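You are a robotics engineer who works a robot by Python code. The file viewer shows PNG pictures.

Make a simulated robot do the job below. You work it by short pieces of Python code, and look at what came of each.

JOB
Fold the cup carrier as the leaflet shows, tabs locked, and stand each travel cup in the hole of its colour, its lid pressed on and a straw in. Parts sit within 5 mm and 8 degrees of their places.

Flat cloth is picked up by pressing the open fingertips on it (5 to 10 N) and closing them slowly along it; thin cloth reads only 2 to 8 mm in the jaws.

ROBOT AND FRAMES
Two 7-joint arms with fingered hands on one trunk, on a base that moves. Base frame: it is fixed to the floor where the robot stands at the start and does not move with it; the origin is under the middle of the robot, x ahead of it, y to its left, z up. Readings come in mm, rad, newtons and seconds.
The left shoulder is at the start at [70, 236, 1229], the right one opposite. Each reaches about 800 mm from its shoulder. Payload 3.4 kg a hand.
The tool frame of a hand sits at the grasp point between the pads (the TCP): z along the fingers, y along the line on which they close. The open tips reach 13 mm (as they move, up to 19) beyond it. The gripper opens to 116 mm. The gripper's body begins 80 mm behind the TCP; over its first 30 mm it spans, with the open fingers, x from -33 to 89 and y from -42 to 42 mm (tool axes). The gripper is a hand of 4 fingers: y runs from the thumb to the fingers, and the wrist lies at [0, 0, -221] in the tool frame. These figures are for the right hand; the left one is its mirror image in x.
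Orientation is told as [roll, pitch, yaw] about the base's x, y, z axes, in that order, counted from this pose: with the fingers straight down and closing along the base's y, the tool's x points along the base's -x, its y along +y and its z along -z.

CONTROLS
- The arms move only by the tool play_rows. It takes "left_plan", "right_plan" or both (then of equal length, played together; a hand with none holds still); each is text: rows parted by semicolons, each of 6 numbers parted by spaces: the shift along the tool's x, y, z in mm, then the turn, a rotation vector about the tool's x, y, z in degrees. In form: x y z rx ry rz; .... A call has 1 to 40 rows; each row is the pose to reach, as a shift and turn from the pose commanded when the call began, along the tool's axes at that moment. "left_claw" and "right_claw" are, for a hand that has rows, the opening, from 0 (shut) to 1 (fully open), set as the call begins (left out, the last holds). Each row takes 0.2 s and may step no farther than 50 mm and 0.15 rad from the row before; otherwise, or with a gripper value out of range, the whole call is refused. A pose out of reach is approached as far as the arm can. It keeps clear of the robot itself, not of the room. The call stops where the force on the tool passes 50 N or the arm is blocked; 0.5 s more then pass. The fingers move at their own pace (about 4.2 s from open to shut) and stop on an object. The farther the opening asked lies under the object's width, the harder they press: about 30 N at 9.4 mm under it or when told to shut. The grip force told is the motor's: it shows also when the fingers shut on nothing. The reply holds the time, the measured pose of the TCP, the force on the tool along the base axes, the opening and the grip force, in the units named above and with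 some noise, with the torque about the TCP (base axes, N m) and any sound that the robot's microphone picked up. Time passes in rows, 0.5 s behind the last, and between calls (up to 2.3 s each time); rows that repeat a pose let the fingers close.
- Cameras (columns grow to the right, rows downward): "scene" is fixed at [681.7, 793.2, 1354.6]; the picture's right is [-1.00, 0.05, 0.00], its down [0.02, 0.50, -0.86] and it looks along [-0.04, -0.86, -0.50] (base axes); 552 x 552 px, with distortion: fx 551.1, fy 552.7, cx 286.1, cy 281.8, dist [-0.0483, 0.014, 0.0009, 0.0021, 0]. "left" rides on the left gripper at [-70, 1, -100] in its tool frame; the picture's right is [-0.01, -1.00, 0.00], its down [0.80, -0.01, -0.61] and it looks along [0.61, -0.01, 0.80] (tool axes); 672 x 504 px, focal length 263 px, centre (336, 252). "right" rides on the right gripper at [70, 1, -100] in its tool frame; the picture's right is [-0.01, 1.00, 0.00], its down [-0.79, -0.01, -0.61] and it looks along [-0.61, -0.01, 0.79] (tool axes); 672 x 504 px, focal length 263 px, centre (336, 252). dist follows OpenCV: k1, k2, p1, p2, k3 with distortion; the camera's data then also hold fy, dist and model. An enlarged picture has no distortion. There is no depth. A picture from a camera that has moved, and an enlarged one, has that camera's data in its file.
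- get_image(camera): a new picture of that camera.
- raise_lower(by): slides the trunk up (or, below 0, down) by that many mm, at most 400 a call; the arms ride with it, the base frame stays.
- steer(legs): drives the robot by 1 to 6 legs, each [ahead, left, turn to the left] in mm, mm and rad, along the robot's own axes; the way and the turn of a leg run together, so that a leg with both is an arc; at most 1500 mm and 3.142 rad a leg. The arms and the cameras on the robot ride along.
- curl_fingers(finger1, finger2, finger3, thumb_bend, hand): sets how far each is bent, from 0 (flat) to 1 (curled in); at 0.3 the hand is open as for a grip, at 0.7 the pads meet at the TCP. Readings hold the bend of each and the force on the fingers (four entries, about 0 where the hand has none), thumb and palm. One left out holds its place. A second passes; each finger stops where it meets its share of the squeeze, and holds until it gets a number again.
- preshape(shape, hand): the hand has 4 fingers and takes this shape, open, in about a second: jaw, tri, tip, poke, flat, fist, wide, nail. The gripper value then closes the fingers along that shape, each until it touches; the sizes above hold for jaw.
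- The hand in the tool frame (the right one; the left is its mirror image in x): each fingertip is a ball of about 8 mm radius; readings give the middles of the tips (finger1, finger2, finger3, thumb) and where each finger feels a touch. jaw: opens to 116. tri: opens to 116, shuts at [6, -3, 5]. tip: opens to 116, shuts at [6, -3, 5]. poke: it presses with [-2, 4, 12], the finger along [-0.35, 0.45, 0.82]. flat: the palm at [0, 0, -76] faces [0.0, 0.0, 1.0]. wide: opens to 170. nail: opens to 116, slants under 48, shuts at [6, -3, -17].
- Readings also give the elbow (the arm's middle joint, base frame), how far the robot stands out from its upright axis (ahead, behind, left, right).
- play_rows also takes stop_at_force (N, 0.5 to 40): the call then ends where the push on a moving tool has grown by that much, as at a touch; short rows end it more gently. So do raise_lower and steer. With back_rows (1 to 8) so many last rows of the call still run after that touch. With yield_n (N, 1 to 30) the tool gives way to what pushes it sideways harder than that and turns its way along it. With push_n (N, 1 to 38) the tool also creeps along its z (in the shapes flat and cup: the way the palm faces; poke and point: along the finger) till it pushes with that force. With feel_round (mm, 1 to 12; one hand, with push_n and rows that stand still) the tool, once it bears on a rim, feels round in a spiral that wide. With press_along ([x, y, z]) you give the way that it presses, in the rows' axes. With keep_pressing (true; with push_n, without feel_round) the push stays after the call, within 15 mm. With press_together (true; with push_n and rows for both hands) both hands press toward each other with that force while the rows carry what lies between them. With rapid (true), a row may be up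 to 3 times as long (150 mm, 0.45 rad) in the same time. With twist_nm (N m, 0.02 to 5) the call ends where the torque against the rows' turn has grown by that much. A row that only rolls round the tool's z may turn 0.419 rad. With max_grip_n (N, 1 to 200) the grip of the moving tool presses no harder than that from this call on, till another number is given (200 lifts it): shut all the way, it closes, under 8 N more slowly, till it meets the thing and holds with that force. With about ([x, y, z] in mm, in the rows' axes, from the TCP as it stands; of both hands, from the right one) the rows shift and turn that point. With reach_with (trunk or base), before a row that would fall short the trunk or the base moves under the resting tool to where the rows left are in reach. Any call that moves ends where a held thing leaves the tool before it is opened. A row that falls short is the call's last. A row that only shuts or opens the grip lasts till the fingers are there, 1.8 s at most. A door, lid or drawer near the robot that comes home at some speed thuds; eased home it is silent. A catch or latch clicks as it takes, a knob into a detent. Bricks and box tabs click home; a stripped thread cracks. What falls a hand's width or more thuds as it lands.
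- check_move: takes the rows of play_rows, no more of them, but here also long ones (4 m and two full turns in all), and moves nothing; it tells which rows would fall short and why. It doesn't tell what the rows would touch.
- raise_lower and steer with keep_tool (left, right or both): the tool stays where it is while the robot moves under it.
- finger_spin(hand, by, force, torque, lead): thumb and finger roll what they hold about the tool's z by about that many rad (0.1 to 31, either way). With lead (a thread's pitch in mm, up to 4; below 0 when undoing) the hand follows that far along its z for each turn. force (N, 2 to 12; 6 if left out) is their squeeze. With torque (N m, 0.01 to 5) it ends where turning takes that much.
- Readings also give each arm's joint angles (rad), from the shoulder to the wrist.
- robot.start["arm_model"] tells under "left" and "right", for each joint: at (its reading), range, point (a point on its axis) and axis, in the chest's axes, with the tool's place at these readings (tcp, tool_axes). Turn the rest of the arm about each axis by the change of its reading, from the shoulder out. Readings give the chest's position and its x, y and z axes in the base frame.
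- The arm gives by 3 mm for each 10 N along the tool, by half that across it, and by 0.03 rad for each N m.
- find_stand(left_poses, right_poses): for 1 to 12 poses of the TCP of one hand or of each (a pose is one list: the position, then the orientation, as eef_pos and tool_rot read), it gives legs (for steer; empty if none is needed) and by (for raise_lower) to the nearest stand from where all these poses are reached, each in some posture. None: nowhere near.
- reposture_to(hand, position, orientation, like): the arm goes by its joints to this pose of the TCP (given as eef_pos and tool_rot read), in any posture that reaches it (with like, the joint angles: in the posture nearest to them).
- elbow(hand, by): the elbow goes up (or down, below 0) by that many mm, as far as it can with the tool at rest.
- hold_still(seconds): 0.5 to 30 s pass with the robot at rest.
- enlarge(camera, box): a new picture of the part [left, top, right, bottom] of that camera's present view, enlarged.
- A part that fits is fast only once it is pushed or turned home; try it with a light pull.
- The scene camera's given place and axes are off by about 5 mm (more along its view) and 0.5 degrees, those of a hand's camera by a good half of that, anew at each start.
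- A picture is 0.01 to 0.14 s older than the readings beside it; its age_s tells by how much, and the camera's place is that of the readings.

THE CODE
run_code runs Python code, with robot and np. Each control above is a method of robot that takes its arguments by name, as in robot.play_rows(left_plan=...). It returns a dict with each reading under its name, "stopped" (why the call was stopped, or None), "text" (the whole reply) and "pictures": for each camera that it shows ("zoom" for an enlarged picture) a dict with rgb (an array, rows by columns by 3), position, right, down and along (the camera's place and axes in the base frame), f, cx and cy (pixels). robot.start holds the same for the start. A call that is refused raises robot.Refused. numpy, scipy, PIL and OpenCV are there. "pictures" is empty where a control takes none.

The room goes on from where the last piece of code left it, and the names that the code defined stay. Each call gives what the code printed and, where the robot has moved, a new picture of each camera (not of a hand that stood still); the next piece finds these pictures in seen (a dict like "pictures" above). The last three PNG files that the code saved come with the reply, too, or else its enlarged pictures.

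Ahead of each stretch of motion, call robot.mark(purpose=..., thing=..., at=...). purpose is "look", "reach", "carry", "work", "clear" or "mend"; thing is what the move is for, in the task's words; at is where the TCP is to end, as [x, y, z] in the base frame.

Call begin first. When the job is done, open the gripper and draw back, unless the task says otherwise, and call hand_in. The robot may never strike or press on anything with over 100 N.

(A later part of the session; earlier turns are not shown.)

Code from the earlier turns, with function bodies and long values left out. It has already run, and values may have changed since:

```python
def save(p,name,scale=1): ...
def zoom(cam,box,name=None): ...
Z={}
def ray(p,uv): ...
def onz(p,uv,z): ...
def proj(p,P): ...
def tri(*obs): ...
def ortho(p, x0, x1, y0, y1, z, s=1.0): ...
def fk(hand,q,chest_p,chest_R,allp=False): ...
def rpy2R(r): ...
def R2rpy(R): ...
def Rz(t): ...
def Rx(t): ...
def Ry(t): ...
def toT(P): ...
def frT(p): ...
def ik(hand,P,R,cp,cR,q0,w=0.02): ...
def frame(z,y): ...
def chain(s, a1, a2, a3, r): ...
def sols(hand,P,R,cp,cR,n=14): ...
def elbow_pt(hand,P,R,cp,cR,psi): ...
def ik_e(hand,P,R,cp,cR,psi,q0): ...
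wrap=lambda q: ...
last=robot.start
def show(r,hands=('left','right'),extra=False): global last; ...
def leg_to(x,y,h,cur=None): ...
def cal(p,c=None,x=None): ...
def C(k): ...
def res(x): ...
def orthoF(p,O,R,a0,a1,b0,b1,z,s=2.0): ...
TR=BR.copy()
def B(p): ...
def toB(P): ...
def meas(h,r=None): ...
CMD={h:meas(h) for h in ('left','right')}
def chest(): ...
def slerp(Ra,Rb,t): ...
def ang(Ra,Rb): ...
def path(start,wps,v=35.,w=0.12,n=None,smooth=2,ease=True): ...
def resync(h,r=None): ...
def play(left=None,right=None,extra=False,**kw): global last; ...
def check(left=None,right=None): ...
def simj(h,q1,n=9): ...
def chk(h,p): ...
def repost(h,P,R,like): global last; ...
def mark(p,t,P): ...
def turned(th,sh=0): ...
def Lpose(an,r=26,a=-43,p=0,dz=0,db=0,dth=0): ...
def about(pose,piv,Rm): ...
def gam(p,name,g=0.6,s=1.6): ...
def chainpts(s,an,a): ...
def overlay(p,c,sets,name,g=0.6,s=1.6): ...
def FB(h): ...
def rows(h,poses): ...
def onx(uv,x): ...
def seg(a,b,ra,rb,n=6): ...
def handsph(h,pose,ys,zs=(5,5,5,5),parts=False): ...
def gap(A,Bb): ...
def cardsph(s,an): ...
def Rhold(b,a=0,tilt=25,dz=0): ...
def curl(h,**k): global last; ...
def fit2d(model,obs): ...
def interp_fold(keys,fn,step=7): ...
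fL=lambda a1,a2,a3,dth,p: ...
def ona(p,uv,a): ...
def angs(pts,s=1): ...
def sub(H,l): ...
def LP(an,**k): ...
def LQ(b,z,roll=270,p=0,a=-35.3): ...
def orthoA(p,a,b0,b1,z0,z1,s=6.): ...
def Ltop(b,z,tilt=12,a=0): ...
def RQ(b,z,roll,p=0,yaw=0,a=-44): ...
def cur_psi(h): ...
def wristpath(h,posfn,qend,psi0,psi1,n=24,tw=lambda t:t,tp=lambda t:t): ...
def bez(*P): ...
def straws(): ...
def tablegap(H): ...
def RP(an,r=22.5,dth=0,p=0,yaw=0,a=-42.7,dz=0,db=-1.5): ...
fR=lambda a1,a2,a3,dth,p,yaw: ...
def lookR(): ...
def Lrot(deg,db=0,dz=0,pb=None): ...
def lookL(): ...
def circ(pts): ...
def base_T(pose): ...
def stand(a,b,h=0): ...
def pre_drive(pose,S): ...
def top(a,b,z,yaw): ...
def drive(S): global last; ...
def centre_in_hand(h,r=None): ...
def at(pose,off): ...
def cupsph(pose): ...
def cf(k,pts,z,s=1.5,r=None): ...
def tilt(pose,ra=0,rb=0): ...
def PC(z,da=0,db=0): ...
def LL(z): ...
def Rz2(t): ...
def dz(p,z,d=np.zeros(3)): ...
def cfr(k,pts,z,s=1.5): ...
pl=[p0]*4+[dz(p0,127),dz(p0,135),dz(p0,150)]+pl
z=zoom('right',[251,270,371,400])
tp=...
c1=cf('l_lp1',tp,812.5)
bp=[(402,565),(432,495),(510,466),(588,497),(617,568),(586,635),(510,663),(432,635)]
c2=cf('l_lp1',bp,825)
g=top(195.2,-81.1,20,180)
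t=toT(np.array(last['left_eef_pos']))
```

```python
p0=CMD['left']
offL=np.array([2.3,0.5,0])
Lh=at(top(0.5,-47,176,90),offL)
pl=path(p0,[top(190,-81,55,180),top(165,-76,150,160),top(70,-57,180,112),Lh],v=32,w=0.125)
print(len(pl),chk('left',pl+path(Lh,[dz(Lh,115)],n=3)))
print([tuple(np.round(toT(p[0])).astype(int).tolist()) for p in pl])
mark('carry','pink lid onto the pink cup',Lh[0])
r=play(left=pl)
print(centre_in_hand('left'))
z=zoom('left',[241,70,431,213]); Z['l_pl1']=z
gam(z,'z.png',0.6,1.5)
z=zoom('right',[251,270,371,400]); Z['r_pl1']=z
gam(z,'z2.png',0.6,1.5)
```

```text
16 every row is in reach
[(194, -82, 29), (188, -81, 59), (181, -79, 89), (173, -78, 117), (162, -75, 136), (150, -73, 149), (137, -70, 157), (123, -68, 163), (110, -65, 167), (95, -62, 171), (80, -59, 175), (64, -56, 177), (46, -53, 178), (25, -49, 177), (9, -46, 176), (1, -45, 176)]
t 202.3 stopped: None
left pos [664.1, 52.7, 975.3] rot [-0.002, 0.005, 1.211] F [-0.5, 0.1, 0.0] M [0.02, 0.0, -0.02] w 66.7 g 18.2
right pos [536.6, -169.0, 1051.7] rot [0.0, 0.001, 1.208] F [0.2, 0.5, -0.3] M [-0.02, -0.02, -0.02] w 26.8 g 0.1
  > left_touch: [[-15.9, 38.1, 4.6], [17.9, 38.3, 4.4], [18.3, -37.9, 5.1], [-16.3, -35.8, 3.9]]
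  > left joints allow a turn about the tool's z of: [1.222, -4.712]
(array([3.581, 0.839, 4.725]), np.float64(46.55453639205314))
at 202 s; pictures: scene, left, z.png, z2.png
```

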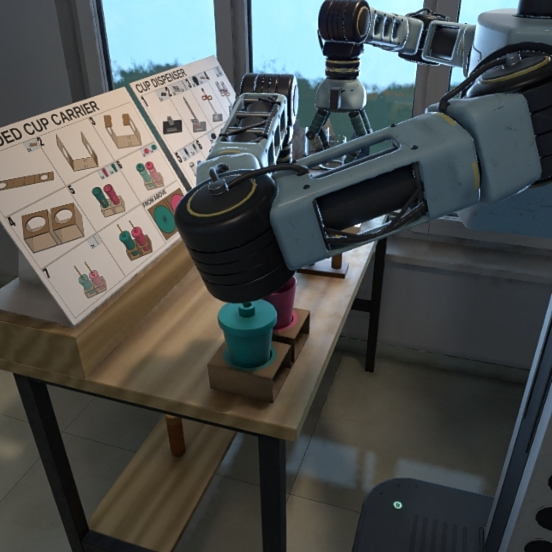

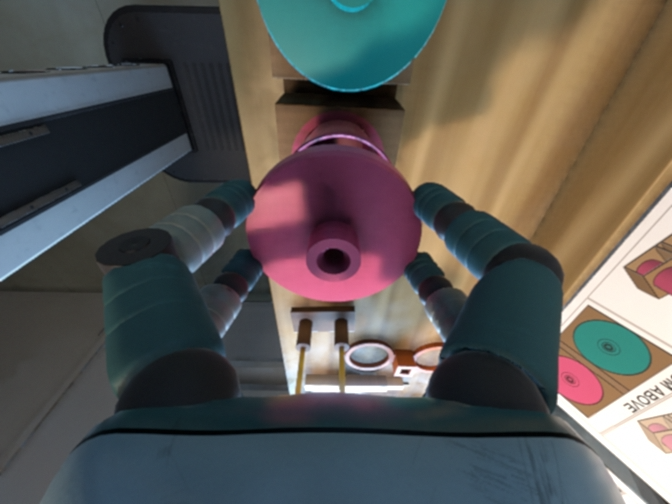

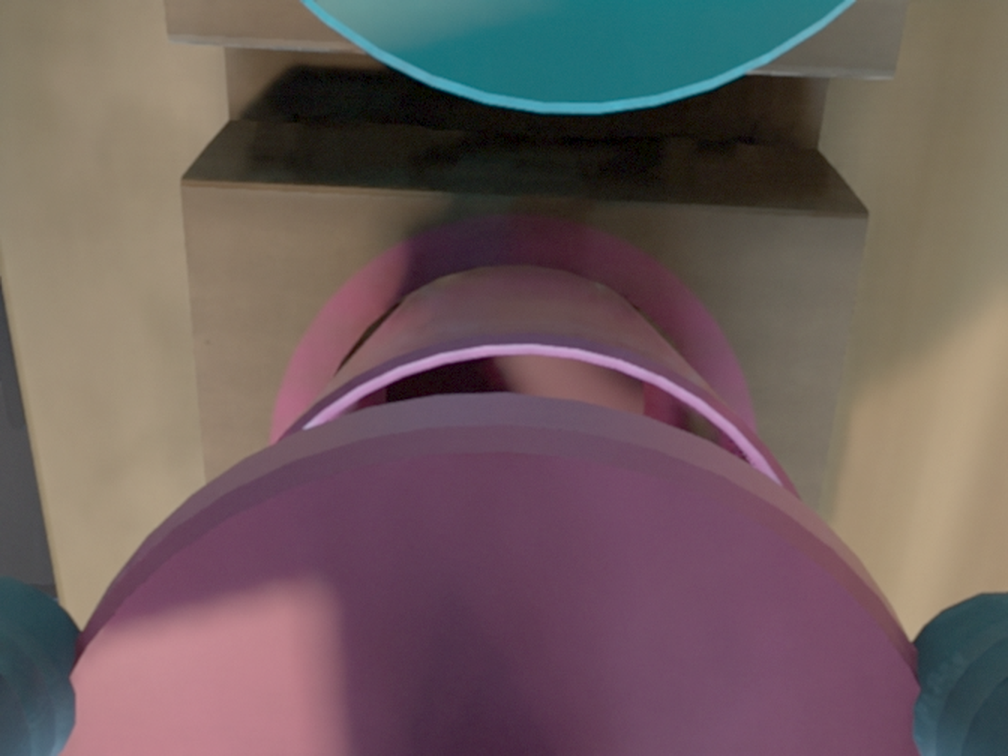

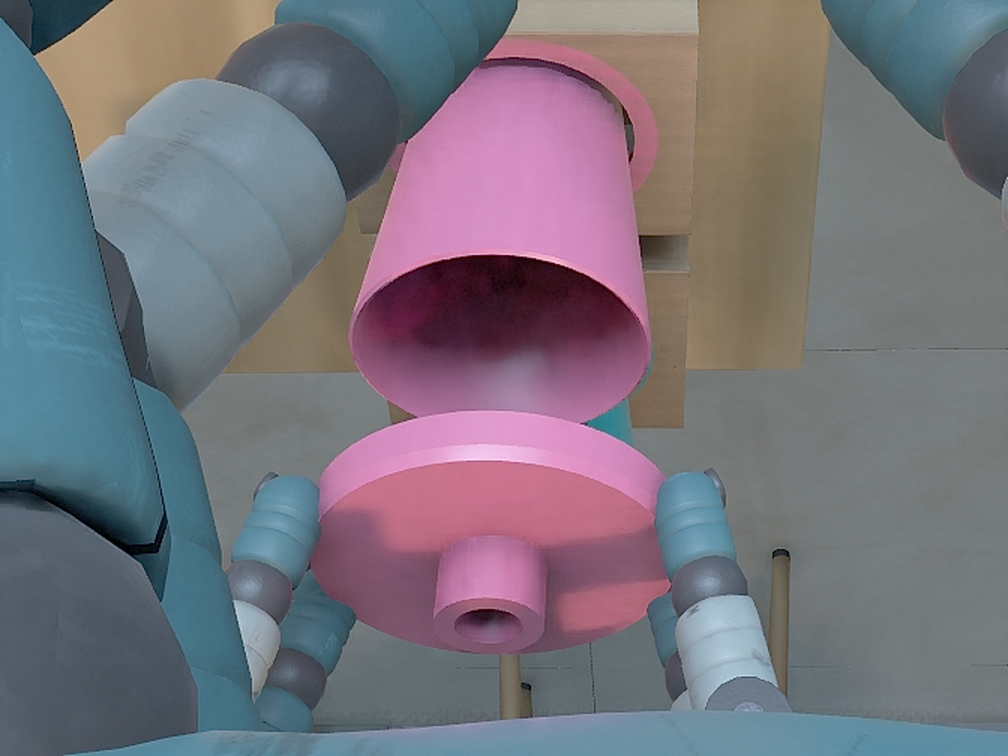

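```python
rp=[(303,427),(340,397),(390,371),(450,351),(520,344),(590,351),(650,371),(700,398),(745,437),(780,480)]
print('rim L',cf('l_pl1',rp,916.5),cf('l_pl1',rp,916.5,1.5,37.4))
zl=np.array(Z['l_pl1']['position'])[2]-100-12.1
lp=[(88,625),(133,555),(190,496),(250,455),(330,420),(420,397),(500,392),(580,400),(660,422),(740,459),(800,500),(860,562),(908,632)]
print('lid L',cf('l_pl1',lp,zl))
pp=[(349,338),(370,293),(425,260),(497,249),(570,260),(628,294),(651,346),(628,395),(590,419),(410,412),(372,388)]
print('rim R',cf('r_pl1',pp,916.5))
lr=[(320,478),(345,449),(400,422),(450,412),(490,410),(540,413),(590,427),(635,451),(664,476)]
for zz in (960,962,964): print('lid R',cf('r_pl1',lr,zz,1.5,41.5))
hp=[(454,627),(465,613),(489,608),(513,614),(524,628),(512,640),(489,645),(466,640)]
for zz in (984,986,988): print('boss R',cf('r_pl1',hp,zz))
print(toT(np.array(Z['l_pl1']['position'])),toT(CMD['left'][0]))
```

```text
rim L (array([  0.5, -46.1, 116.5]), 37.4, 0.1) (array([  0.5, -46. , 116.5]), 37.4, 0.1)
lid L (array([ -2.1, -43.1, 162.2]), 41.7, 0.2)
rim R (array([  1.2, -45.7, 116.5]), 37.5, 0.6)
lid R (array([ -0.6, -42.1, 160. ]), 41.2, 0.5)
lid R (array([ -1. , -44.9, 162. ]), 40.8, 0.5)
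lid R (array([ -1.4, -47.8, 164. ]), 40.4, 0.6)
boss R (array([ -0.6, -39.5, 184. ]), 7.7, 0.3)
boss R (array([ -1. , -43.4, 186. ]), 7.6, 0.3)
boss R (array([ -1.5, -47.3, 188. ]), 7.5, 0.2)
[ -1.831  27.394 274.3  ] [  1.  -44.7 176. ]
at 202 s; pictures: none, as the robot has not moved
```

```python
p0=CMD['left']; d=TR@np.array([2.2,-2.3,0])
r=play(left=[dz(p0,z,d) for z in (166,150,140,136)])
print(toT(np.array(last['left_eef_pos'])),toT(CMD['left'][0]))
z=zoom('left',[241,80,431,223]); Z['l_pl3']=z
gam(z,'z.png',0.6,1.5)
z=zoom('right',[261,285,361,360]); Z['r_pl3']=z
gam(z,'z2.png',0.6,1.5)
print(toT(np.array(Z['l_pl3']['position'])))
```

```text
t 203.8 stopped: None
left pos [664.7, 50.4, 934.3] rot [0.0, 0.005, 1.213] F [0.3, 0.2, -0.1] M [-0.02, 0.02, -0.02] w 66.7 g 17.8
right pos [536.5, -168.9, 1051.7] rot [-0.002, 0.001, 1.208] F [0.4, 0.2, -1.0] M [0.01, 0.03, 0.01] w 26.8 g 0.0
  > left_touch: [[-16.3, 37.4, 5.0], [17.9, 38.7, 5.0], [18.2, -38.0, 5.0], [-16.4, -36.5, 3.5]]
  > left joints allow a turn about the tool's z of: [1.222, -4.887]
[  1.509 -45.041 134.3  ] [  3.2 -47.  136. ]
[ -0.528  26.499 233.7  ]
at 204 s; pictures: scene, left, z.png, z2.png
```

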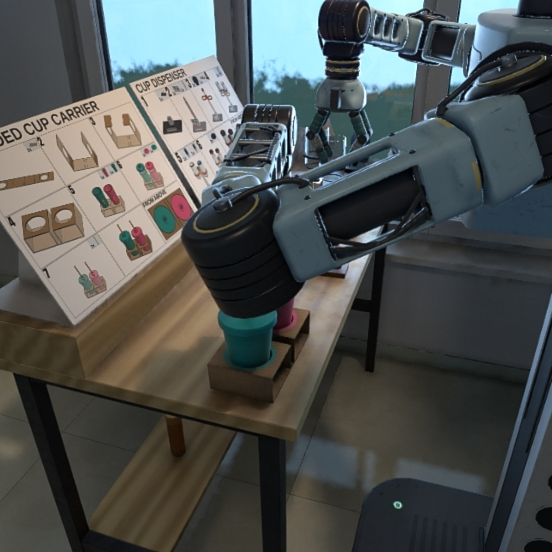

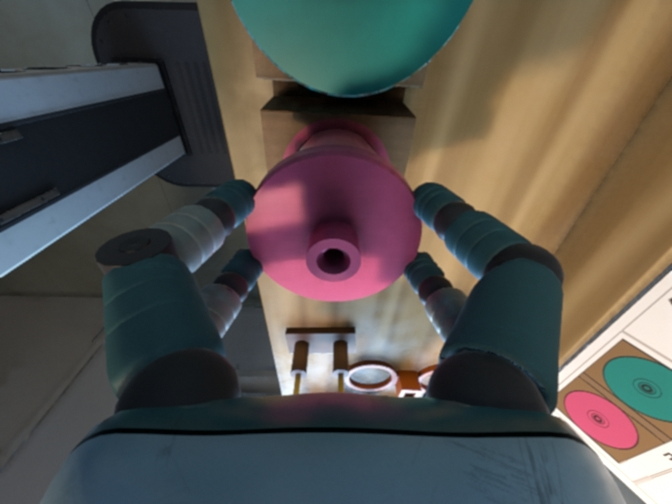

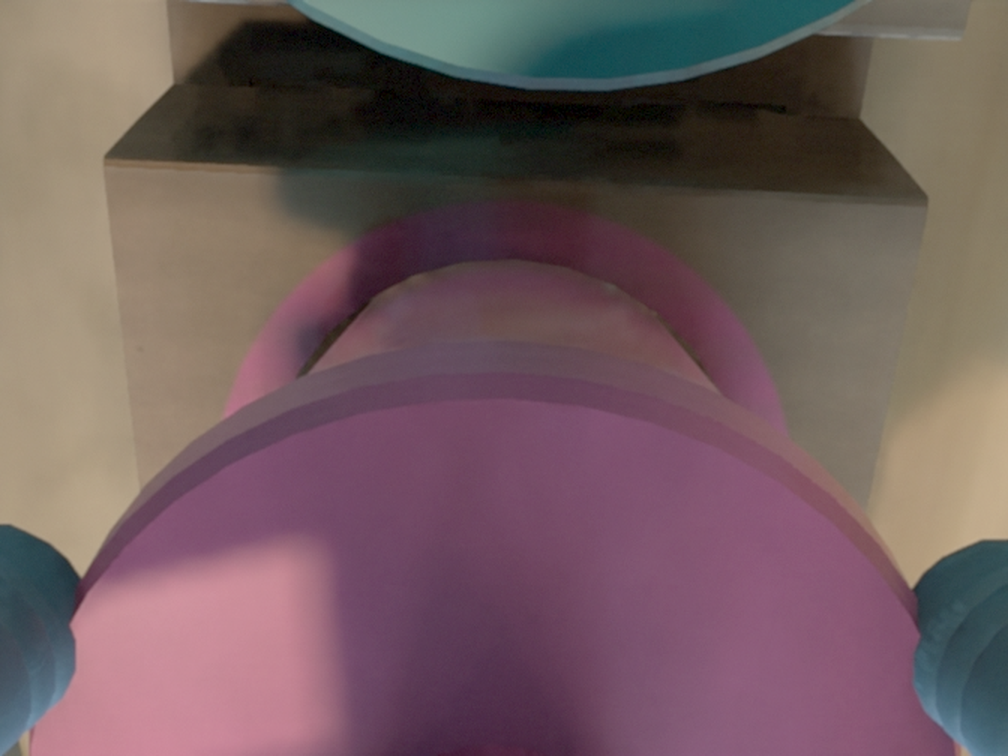

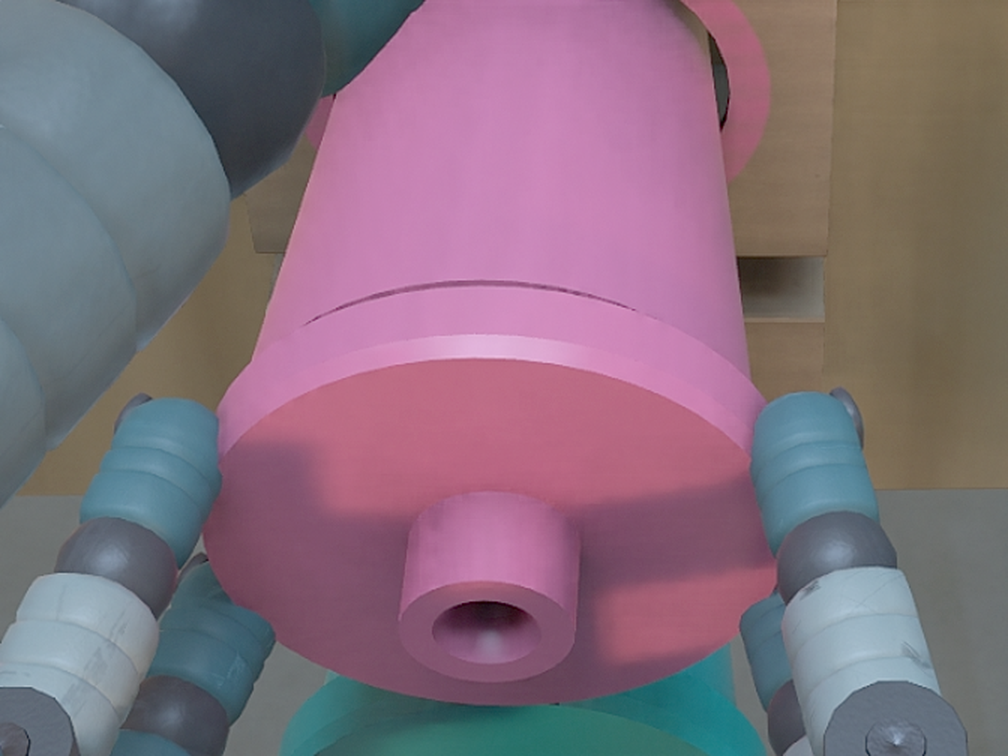

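```python
lr=[(220,405),(250,363),(310,323),(370,299),(430,288),(490,286),(560,291),(630,310),(690,337),(740,372),(765,403)]
for zz in (919,921,923): print('lid R',cf('r_pl3',lr,zz,1.5,41.5))
hp=[(432,631),(450,609),(487,601),(525,611),(541,633),(523,656),(487,664),(450,654)]
print('boss R',cf('r_pl3',hp,946))
h1=cf('l_pl1',[(338,372),(362,335),(405,298),(450,275),(520,264),(595,281),(640,308)],849.5,1.5,32.4)
h3=cf('l_pl3',[(298,376),(325,338),(372,298),(412,278),(465,262),(510,259),(570,269),(615,286),(660,316),(700,356)],849.5,1.5,32.4)
print('hole L',h1,h3)
lp3=[(88,573),(133,503),(190,444),(250,403),(330,368),(420,345),(500,340),(580,348),(660,370),(740,407),(800,448),(860,510),(908,580)]
print('lid L',cf('l_pl3',lp3,921.6))
```

```text
lid R (array([  0.5, -43.8, 119. ]), 41.4, 0.2)
lid R (array([  0.2, -46.1, 121. ]), 41.1, 0.2)
lid R (array([ -0.2, -48.5, 123. ]), 40.7, 0.4)
boss R (array([  0.1, -46.2, 146. ]), 7.3, 0.1)
hole L (array([  0.4, -46. ,  49.5]), 32.2, 0.1) (array([  0.3, -44.8,  49.5]), 32.7, 0.2)
lid L (array([ -0.6, -44.3, 121.6]), 41.7, 0.2)
at 204 s; pictures: none, as the robot has not moved
```

```python
p0=CMD['left']; d=TR@np.array([0.6,-0.8,0])
mark('work','press the pink lid on',dz(p0,121,d)[0])
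r=play(left=[dz(p0,z,d) for z in (135,133,131,129,127.5,126,124.5,123,121.5,120,118.5)],stop_at_force=5)
t=toT(np.array(last['left_eef_pos']))
print(t,toT(CMD['left'][0]),FB('left'))
z=zoom('right',[261,285,361,360]); Z['r_pl4']=z
gam(z,'z1.png',0.6,1.5)
if t[2]<126.3:
    p0=CMD['left']
    r=play(left=[p0]*7,push_n=20,max_grip_n=22)
    print(toT(np.array(last['left_eef_pos'])),toT(CMD['left'][0]),FB('left'))
    z=zoom('right',[261,285,361,360]); Z['r_pl5']=z
    gam(z,'z2.png',0.6,1.5)
```

```text
t 206.3 stopped: stopped in row 10 (left hand): the force on the tool changed by as much as was asked; the commanded pose now lies on the row's line, as far along as the tool got
left pos [663.8, 48.3, 925.3] rot [0.0, 0.005, 1.213] F [0.0, 0.0, 1.0] M [0.01, 0.03, 0.01] w 66.7 g 17.7
right pos [536.7, -168.9, 1051.6] rot [0.0, 0.001, 1.208] F [0.2, 0.5, 0.1] M [0.0, 0.01, -0.04] w 26.8 g 0.1
  > left_touch: [[-16.3, 38.4, 5.0], [19.0, 39.4, 5.0], [17.3, -38.0, 5.2], [-15.4, -36.1, 4.3]]
  > left joints allow a turn about the tool's z of: [1.222, -4.887]
  > stopped in row 10 (left hand): the force on the tool changed by as much as was asked; the commanded pose now lies on the row's line, as far along as the tool got
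[  1.413 -47.323 125.3  ] [  1.413 -47.324 125.   ] (array([0., 0., 1.]), array([-0.001,  0.032,  0.01 ]))
t 207.9 stopped: None
left pos [664.4, 48.7, 921.6] rot [-0.002, 0.005, 1.211] F [0.4, 1.4, 20.0] M [0.06, 0.08, -0.1] w 65.9 g 22.0
right pos [534.8, -169.2, 1050.9] rot [-0.002, 0.001, 1.208] F [-0.2, 0.5, 1.0] M [0.0, 0.02, 0.02] w 26.8 g 0.1
  > left_mean force: [0.46, 1.28, 14.43]
  > left_touch: [[-15.2, 38.0, 4.9], [18.1, 39.9, 3.5], [18.3, -37.9, 3.9], [-17.2, -36.1, 4.5]]
  > right_mean force: [-0.2, -0.13, 0.09]
  > left joints allow a turn about the tool's z of: [1.222, -4.887]
  > heard: snap
[  1.832 -46.736 121.6  ] [  1.857 -46.969 115.599] (array([-0.025,  1.36 , 14.43 ]), array([ 0.028,  0.096, -0.1  ]))
at 208 s; pictures: scene, left, z1.png, z2.png
```

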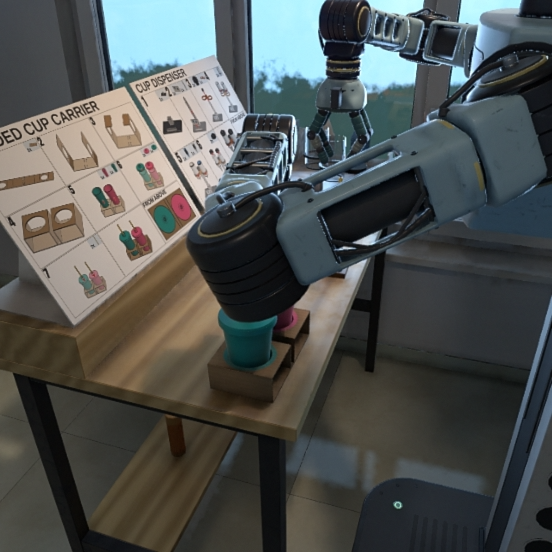

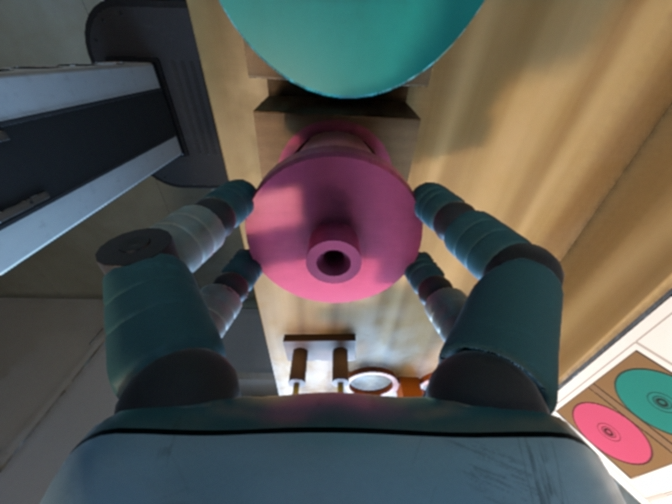

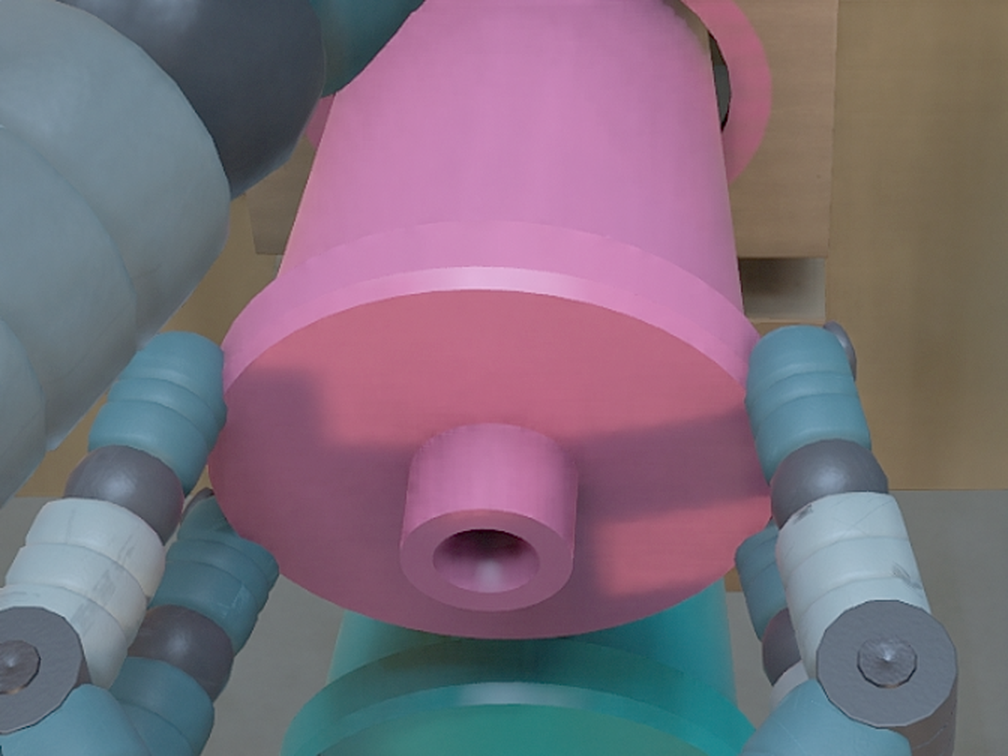

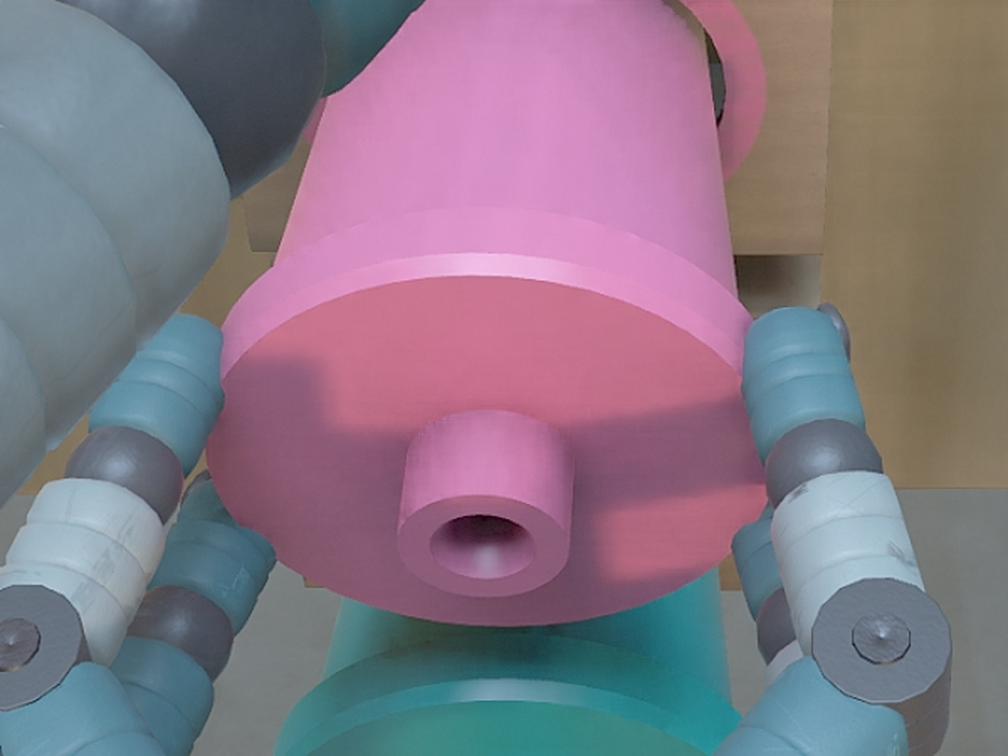

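```python
z0=zoom('left',[256,100,416,180])
p0=CMD['left']
mark('work','check the pink lid with a light pull',dz(p0,132)[0])
r=play(left=[dz(p0,z) for z in (121,127,132)])
print(toT(np.array(last['left_eef_pos'])),FB('left'))
z=zoom('right',[251,270,371,360]); Z['r_pl6']=z
gam(z,'z2.png',0.6,1.5)
z1=zoom('left',[256,100,416,180])
gam(np.vstack([z0['rgb'],z1['rgb']]),'z3.png',0.6,1.5)
```

```text
t 209.1 stopped: None
left pos [664.2, 49.6, 930.7] rot [0.0, 0.005, 1.213] F [0.9, 0.2, -1.0] M [0.0, -0.05, 0.0] w 65.4 g 22.1
right pos [535.7, -170.3, 1051.8] rot [-0.002, 0.001, 1.208] F [-0.7, 0.4, -0.3] M [0.0, 0.01, 0.0] w 26.8 g 0.0
  > left_touch: [[-15.7, 37.8, 4.4], [17.3, 39.1, 5.2], [17.3, -37.8, 4.7], [-16.9, -35.6, 4.5]]
  > left joints allow a turn about the tool's z of: [1.222, -4.887]
[  1.326 -45.966 130.7  ] (array([ 0.77 ,  0.507, -1.   ]), array([ 0.018, -0.047,  0.   ]))
at 209 s; pictures: scene, left, z2.png, z3.png
```

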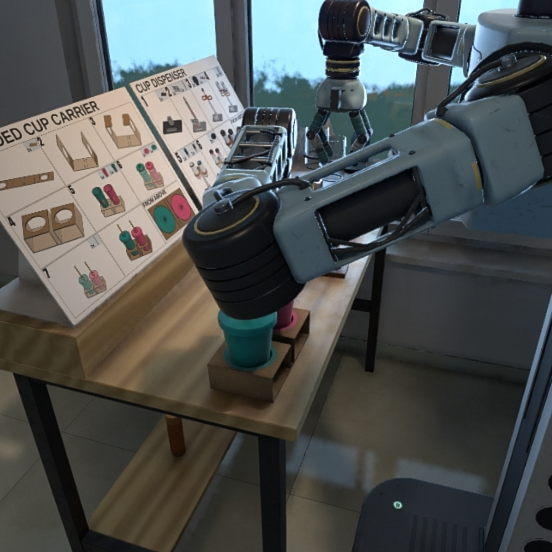

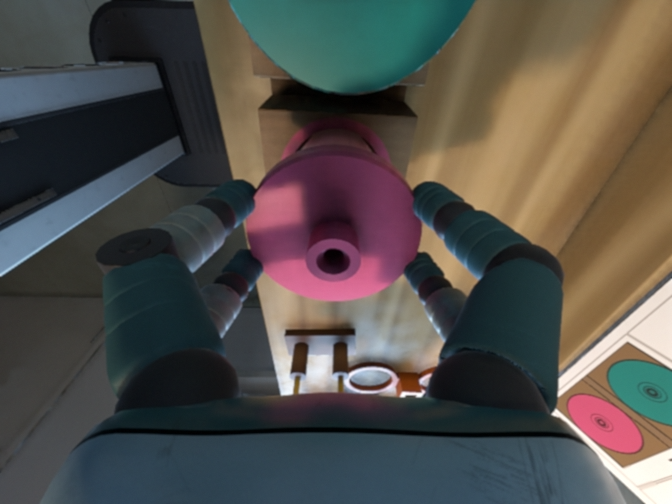

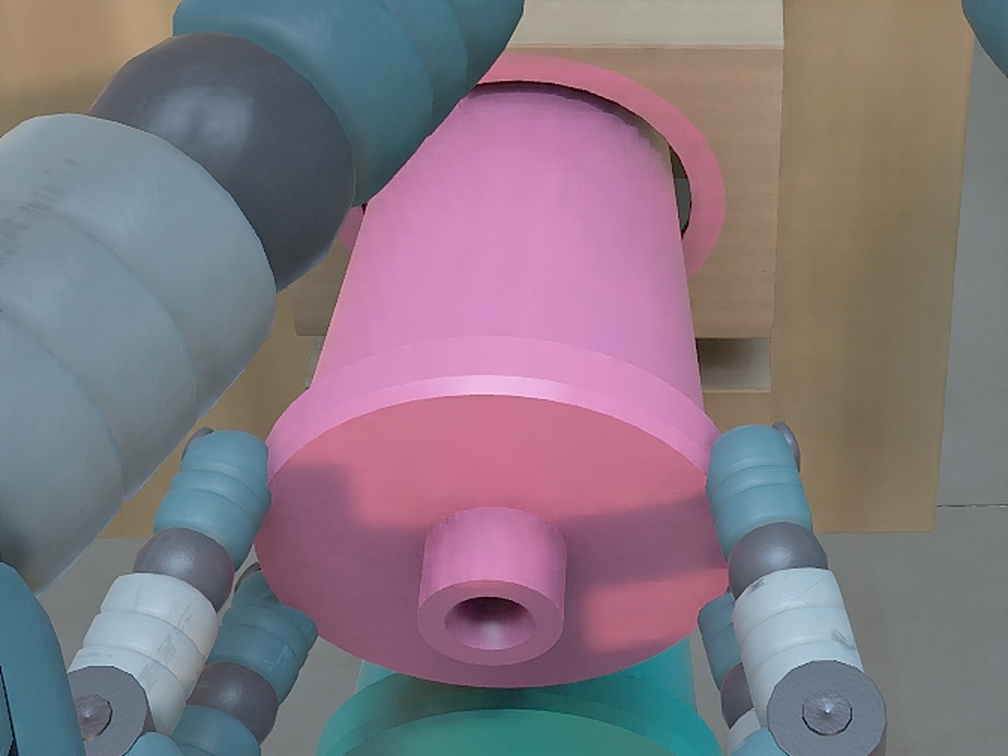

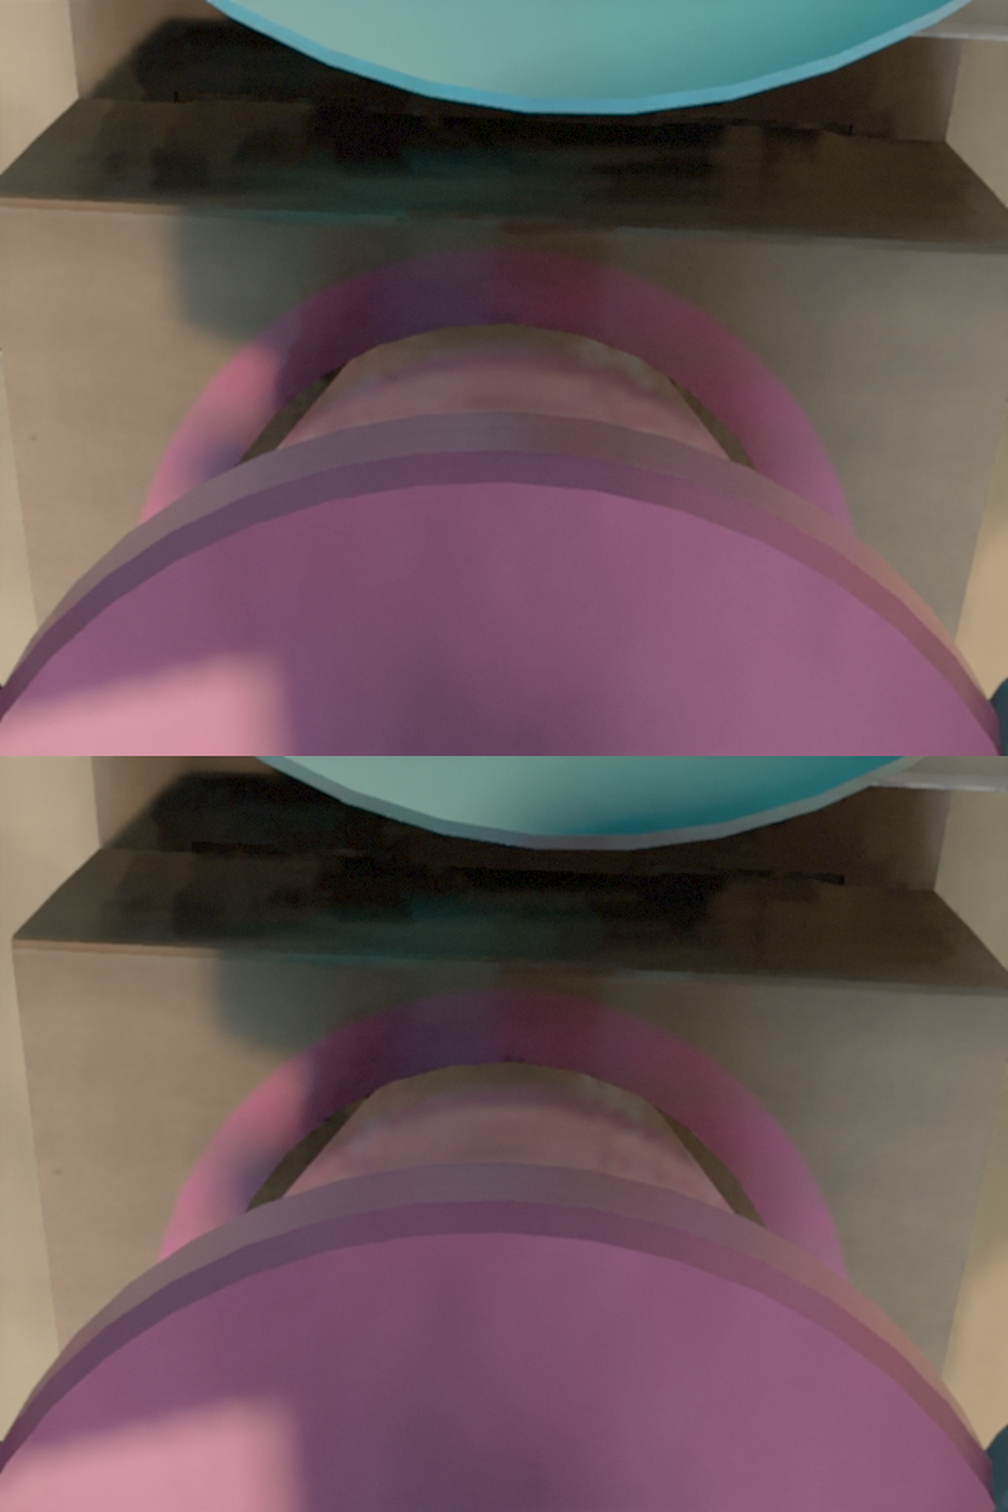

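```python
p0=CMD['left']; d=TR@np.array([-0.3,0,0])
mark('work','set the lidded pink cup back down',dz(p0,125,d)[0])
r=play(left=[dz(p0,z,d) for z in (130,127.5,125.5,124,123,122)],stop_at_force=3)
print(toT(np.array(last['left_eef_pos'])),toT(CMD['left'][0]),FB('left'))
z=zoom('right',[225,75,375,188]); Z['r_st1']=z
gam(z,'z2.png',0.6,1.5)
p0=CMD['left']
for Lk in [top(-190,310,150,127),tilt(top(-170,280,150,127),-20,-15),tilt(top(-170,280,150,127),20,15)]:
    pl=path(dz(p0,150),[top(-20,-10,185,95),top(-60,180,180,110),Lk],v=36,w=0.125)
    pl=[p0]*4+[dz(p0,128),dz(p0,136),dz(p0,150)]+pl
    print(len(pl),np.round(TR.T@Lk[1][:,2],2),chk('left',pl))
Rs=top(33,-314,240,0)
pr=path(CMD['right'],[Rs],v=30,w=0.125)
print(len(pr),chk('right',pr+path(Rs,[dz(Rs,185)],n=3)+path(dz(Rs,185),[dz(Rs,330)],n=6)))
```

```text
t 210.5 stopped: None
left pos [664.3, 48.8, 922.5] rot [-0.002, 0.005, 1.213] F [-0.2, -0.2, 2.5] M [0.03, -0.03, 0.03] w 65.4 g 22.0
right pos [535.7, -170.2, 1051.7] rot [-0.002, 0.001, 1.208] F [1.1, 0.4, 0.2] M [0.02, 0.01, 0.01] w 26.8 g 0.0
  > left_touch: [[-16.4, 37.6, 5.1], [17.3, 39.0, 5.7], [17.9, -38.2, 4.2], [-17.4, -36.1, 3.9]]
  > left joints allow a turn about the tool's z of: [1.222, -4.887]
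[  1.703 -46.678 122.5  ] [  1.557 -46.969 122.   ] (array([-0.116, -0.258,  2.5  ]), array([ 0.039, -0.017,  0.03 ]))
21 [ 0.  0. -1.] left hand would fall short: row 16, 17, 18, 19, 20, 21 (row 16: joint 4 at its end (1 is at the shoulder); short by 12.0 mm and 0.017 rad; the last pose is in reach with the trunk moved by 50.0 mm; with reach_with the robot looks for a place from which the rows are in reach)
20 [ 0.26 -0.33 -0.91] left hand would fall short: row 16, 17, 18, 19, 20 (row 16: joint 4 at its end (1 is at the shoulder); short by 30.0 mm and 0.087 rad; another posture of the arm reaches the last pose; with reach_with the robot looks for a place from which the rows are in reach)
20 [-0.26  0.33 -0.91] left hand would fall short: row 17, 18, 19, 20 (row 17: joint 4 at its end (1 is at the shoulder); short by 12.0 mm and 0.035 rad; the last pose is in reach with the trunk moved by 50.0 mm; with reach_with the robot looks for a place from which the rows are in reach)
14 every row is in reach
at 211 s; pictures: scene, left, z2.png
```

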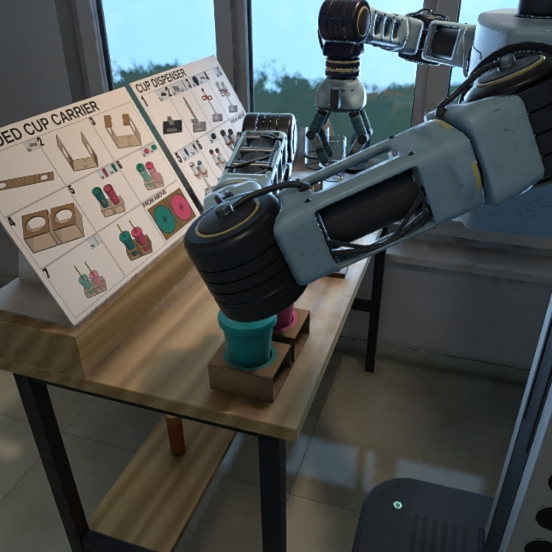

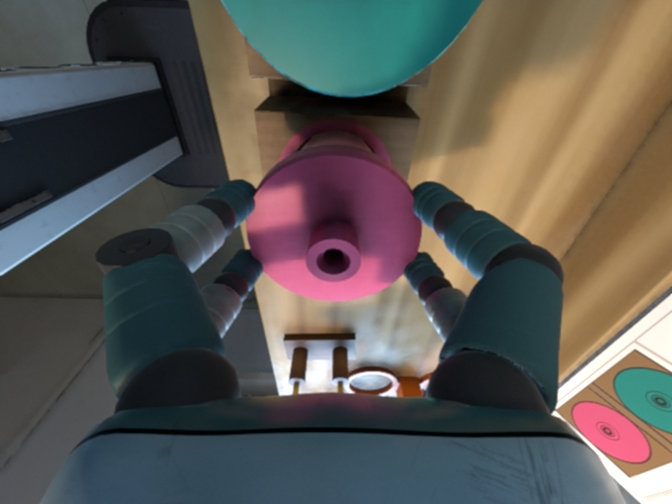

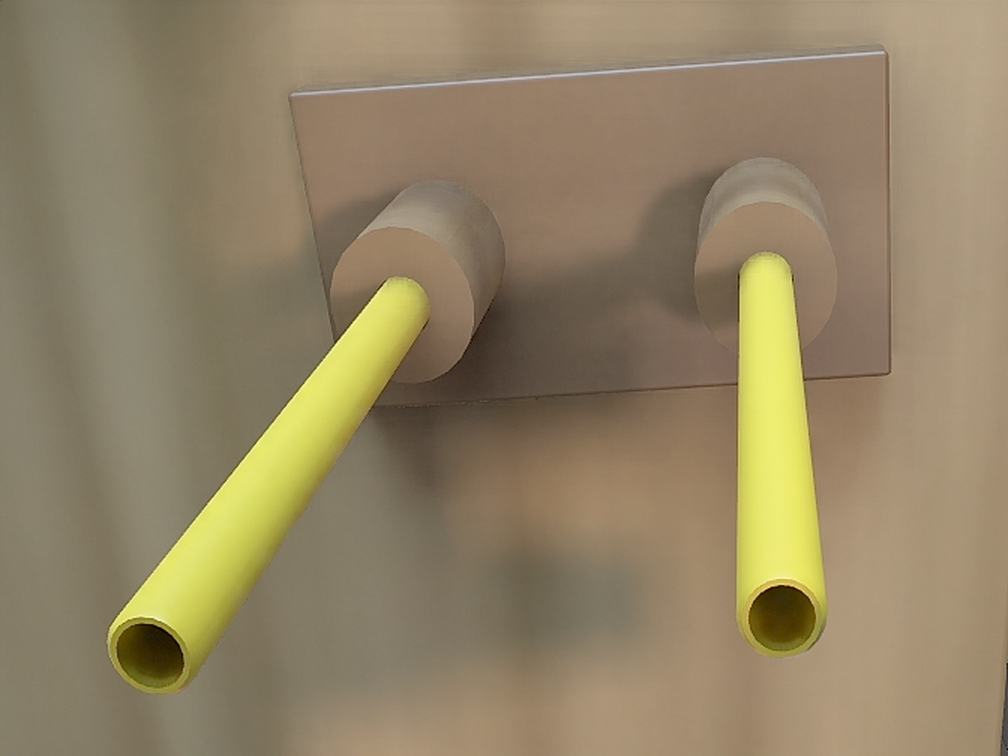

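```python
for n,uv,zs in [('top1',(782,618),(996,999.5,1003)),('top2',(149,654),(996,999.5,1003)),('so1',(765,281),(845,850)),('so2',(402,305),(845,850))]:
    print(n,[np.round(toT(onz(C('r_st1'),np.array(uv)/1.5,zz)),1) for zz in zs])
print(cf('r_st1',[(737,612),(827,612),(782,657),(750,643),(816,643)],998.5))
print(tri((C('r_st1'),np.array((149,654))/1.5),(C('r_st_a'),(10,354))))
for Lk,wp in [(top(-190,370,130,125),top(-10,230,175,105)),(tilt(top(-170,350,130,125),-20,-12),top(0,220,175,105))]:
    pl=path(dz(p0,150),[top(2,-15,182,92),wp,Lk],v=38,w=0.125)
    pl=[p0]*4+[dz(p0,127),dz(p0,136),dz(p0,150)]+pl
    print(len(pl),np.round(TR.T@Lk[1][:,2],2),chk('left',pl))
print([tuple(np.round(toT(p[0])).astype(int).tolist()) for p in pl])
print(toT(np.array(seen['scene']['position'])))
```

```text
top1 [array([ -42. , -311.3,  196. ]), array([ -41.9, -312.6,  199.5]), array([ -41.8, -313.8,  203. ])]
top2 [array([  15.1, -308.8,  196. ]), array([  13.9, -310.1,  199.5]), array([  12.7, -311.4,  203. ])]
so1 [array([ -42.4, -311.1,   45. ]), array([ -42.3, -312.1,   50. ])]
so2 [array([  15.2, -308.4,   45. ]), array([  14.3, -309.4,   50. ])]
(array([ -42. , -312.7,  198.5]), 3.9, 0.1)
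(array([ 582.298, -201.719,  999.203]), [0.0, 0.0])
22 [ 0.  0. -1.] every row is in reach
22 [ 0.21 -0.33 -0.92] every row is in reach
[(2, -47, 122), (2, -47, 122), (2, -47, 122), (2, -47, 122), (2, -47, 127), (2, -47, 136), (2, -47, 150), (2, -35, 162), (2, -3, 176), (2, 32, 179), (1, 68, 179), (1, 103, 178), (-1, 138, 177), (-8, 172, 174), (-20, 205, 171), (-37, 235, 166), (-60, 261, 159), (-85, 285, 153), (-112, 306, 145), (-140, 327, 138), (-160, 343, 133), (-170, 350, 130)]
[-246.372  655.385  554.6  ]
at 211 s; pictures: scene
```

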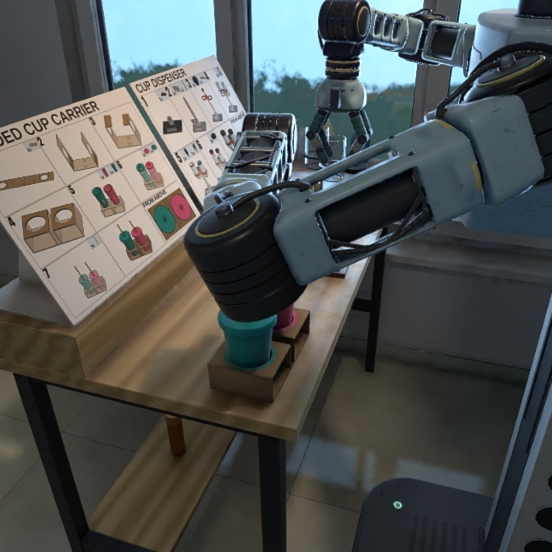

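```python
Rs=top(33,-313,232,0)
pr=path(CMD['right'],[Rs],n=16)
pr=[CMD['right']]*(len(pl)-len(pr))+pr
mark('reach','first straw',dz(Rs,190)[0])
r=play(left=pl,right=pr,left_claw=0.77)
print(toT(np.array(last['right_eef_pos'])),last['right_joint angles'],last['left_joint angles'])
z=zoom('right',[250,110,430,245]); Z['r_st2']=z
gam(z,'z.png',0.6,1.5)
z=zoom('scene',[270,140,370,240]); Z['s_st2']=z
gam(z,'z1.png',0.6,1.5)
z=zoom('scene',[190,255,340,405]); Z['s_lids']=z
gam(z,'z2.png',0.6,1.8)
```

```text
t 216.9 stopped: None
left pos [645.9, 482.5, 929.1] rot [0.034, 0.401, 1.859] F [-0.8, 0.6, 0.5] M [0.0, -0.02, 0.05] w 87.7 g 0.0
right pos [599.5, -210.7, 1036.0] rot [0.001, -0.001, -0.362] F [-0.1, -0.7, -0.7] M [0.02, 0.04, -0.03] w 26.8 g 0.0
  > left joints allow a turn about the tool's z of: [0.0, -6.283]
  > right joints allow a turn about the tool's z of: [3.491, -2.443]
[  33.277 -312.277  236.   ] [1.443, 1.005, -1.333, 2.098, 1.578, -1.714, -0.483] [1.122, 2.337, -1.721, 2.138, 2.07, -0.925, -3.007]
at 217 s; pictures: scene, right, left, z.png, z1.png, z2.png
```

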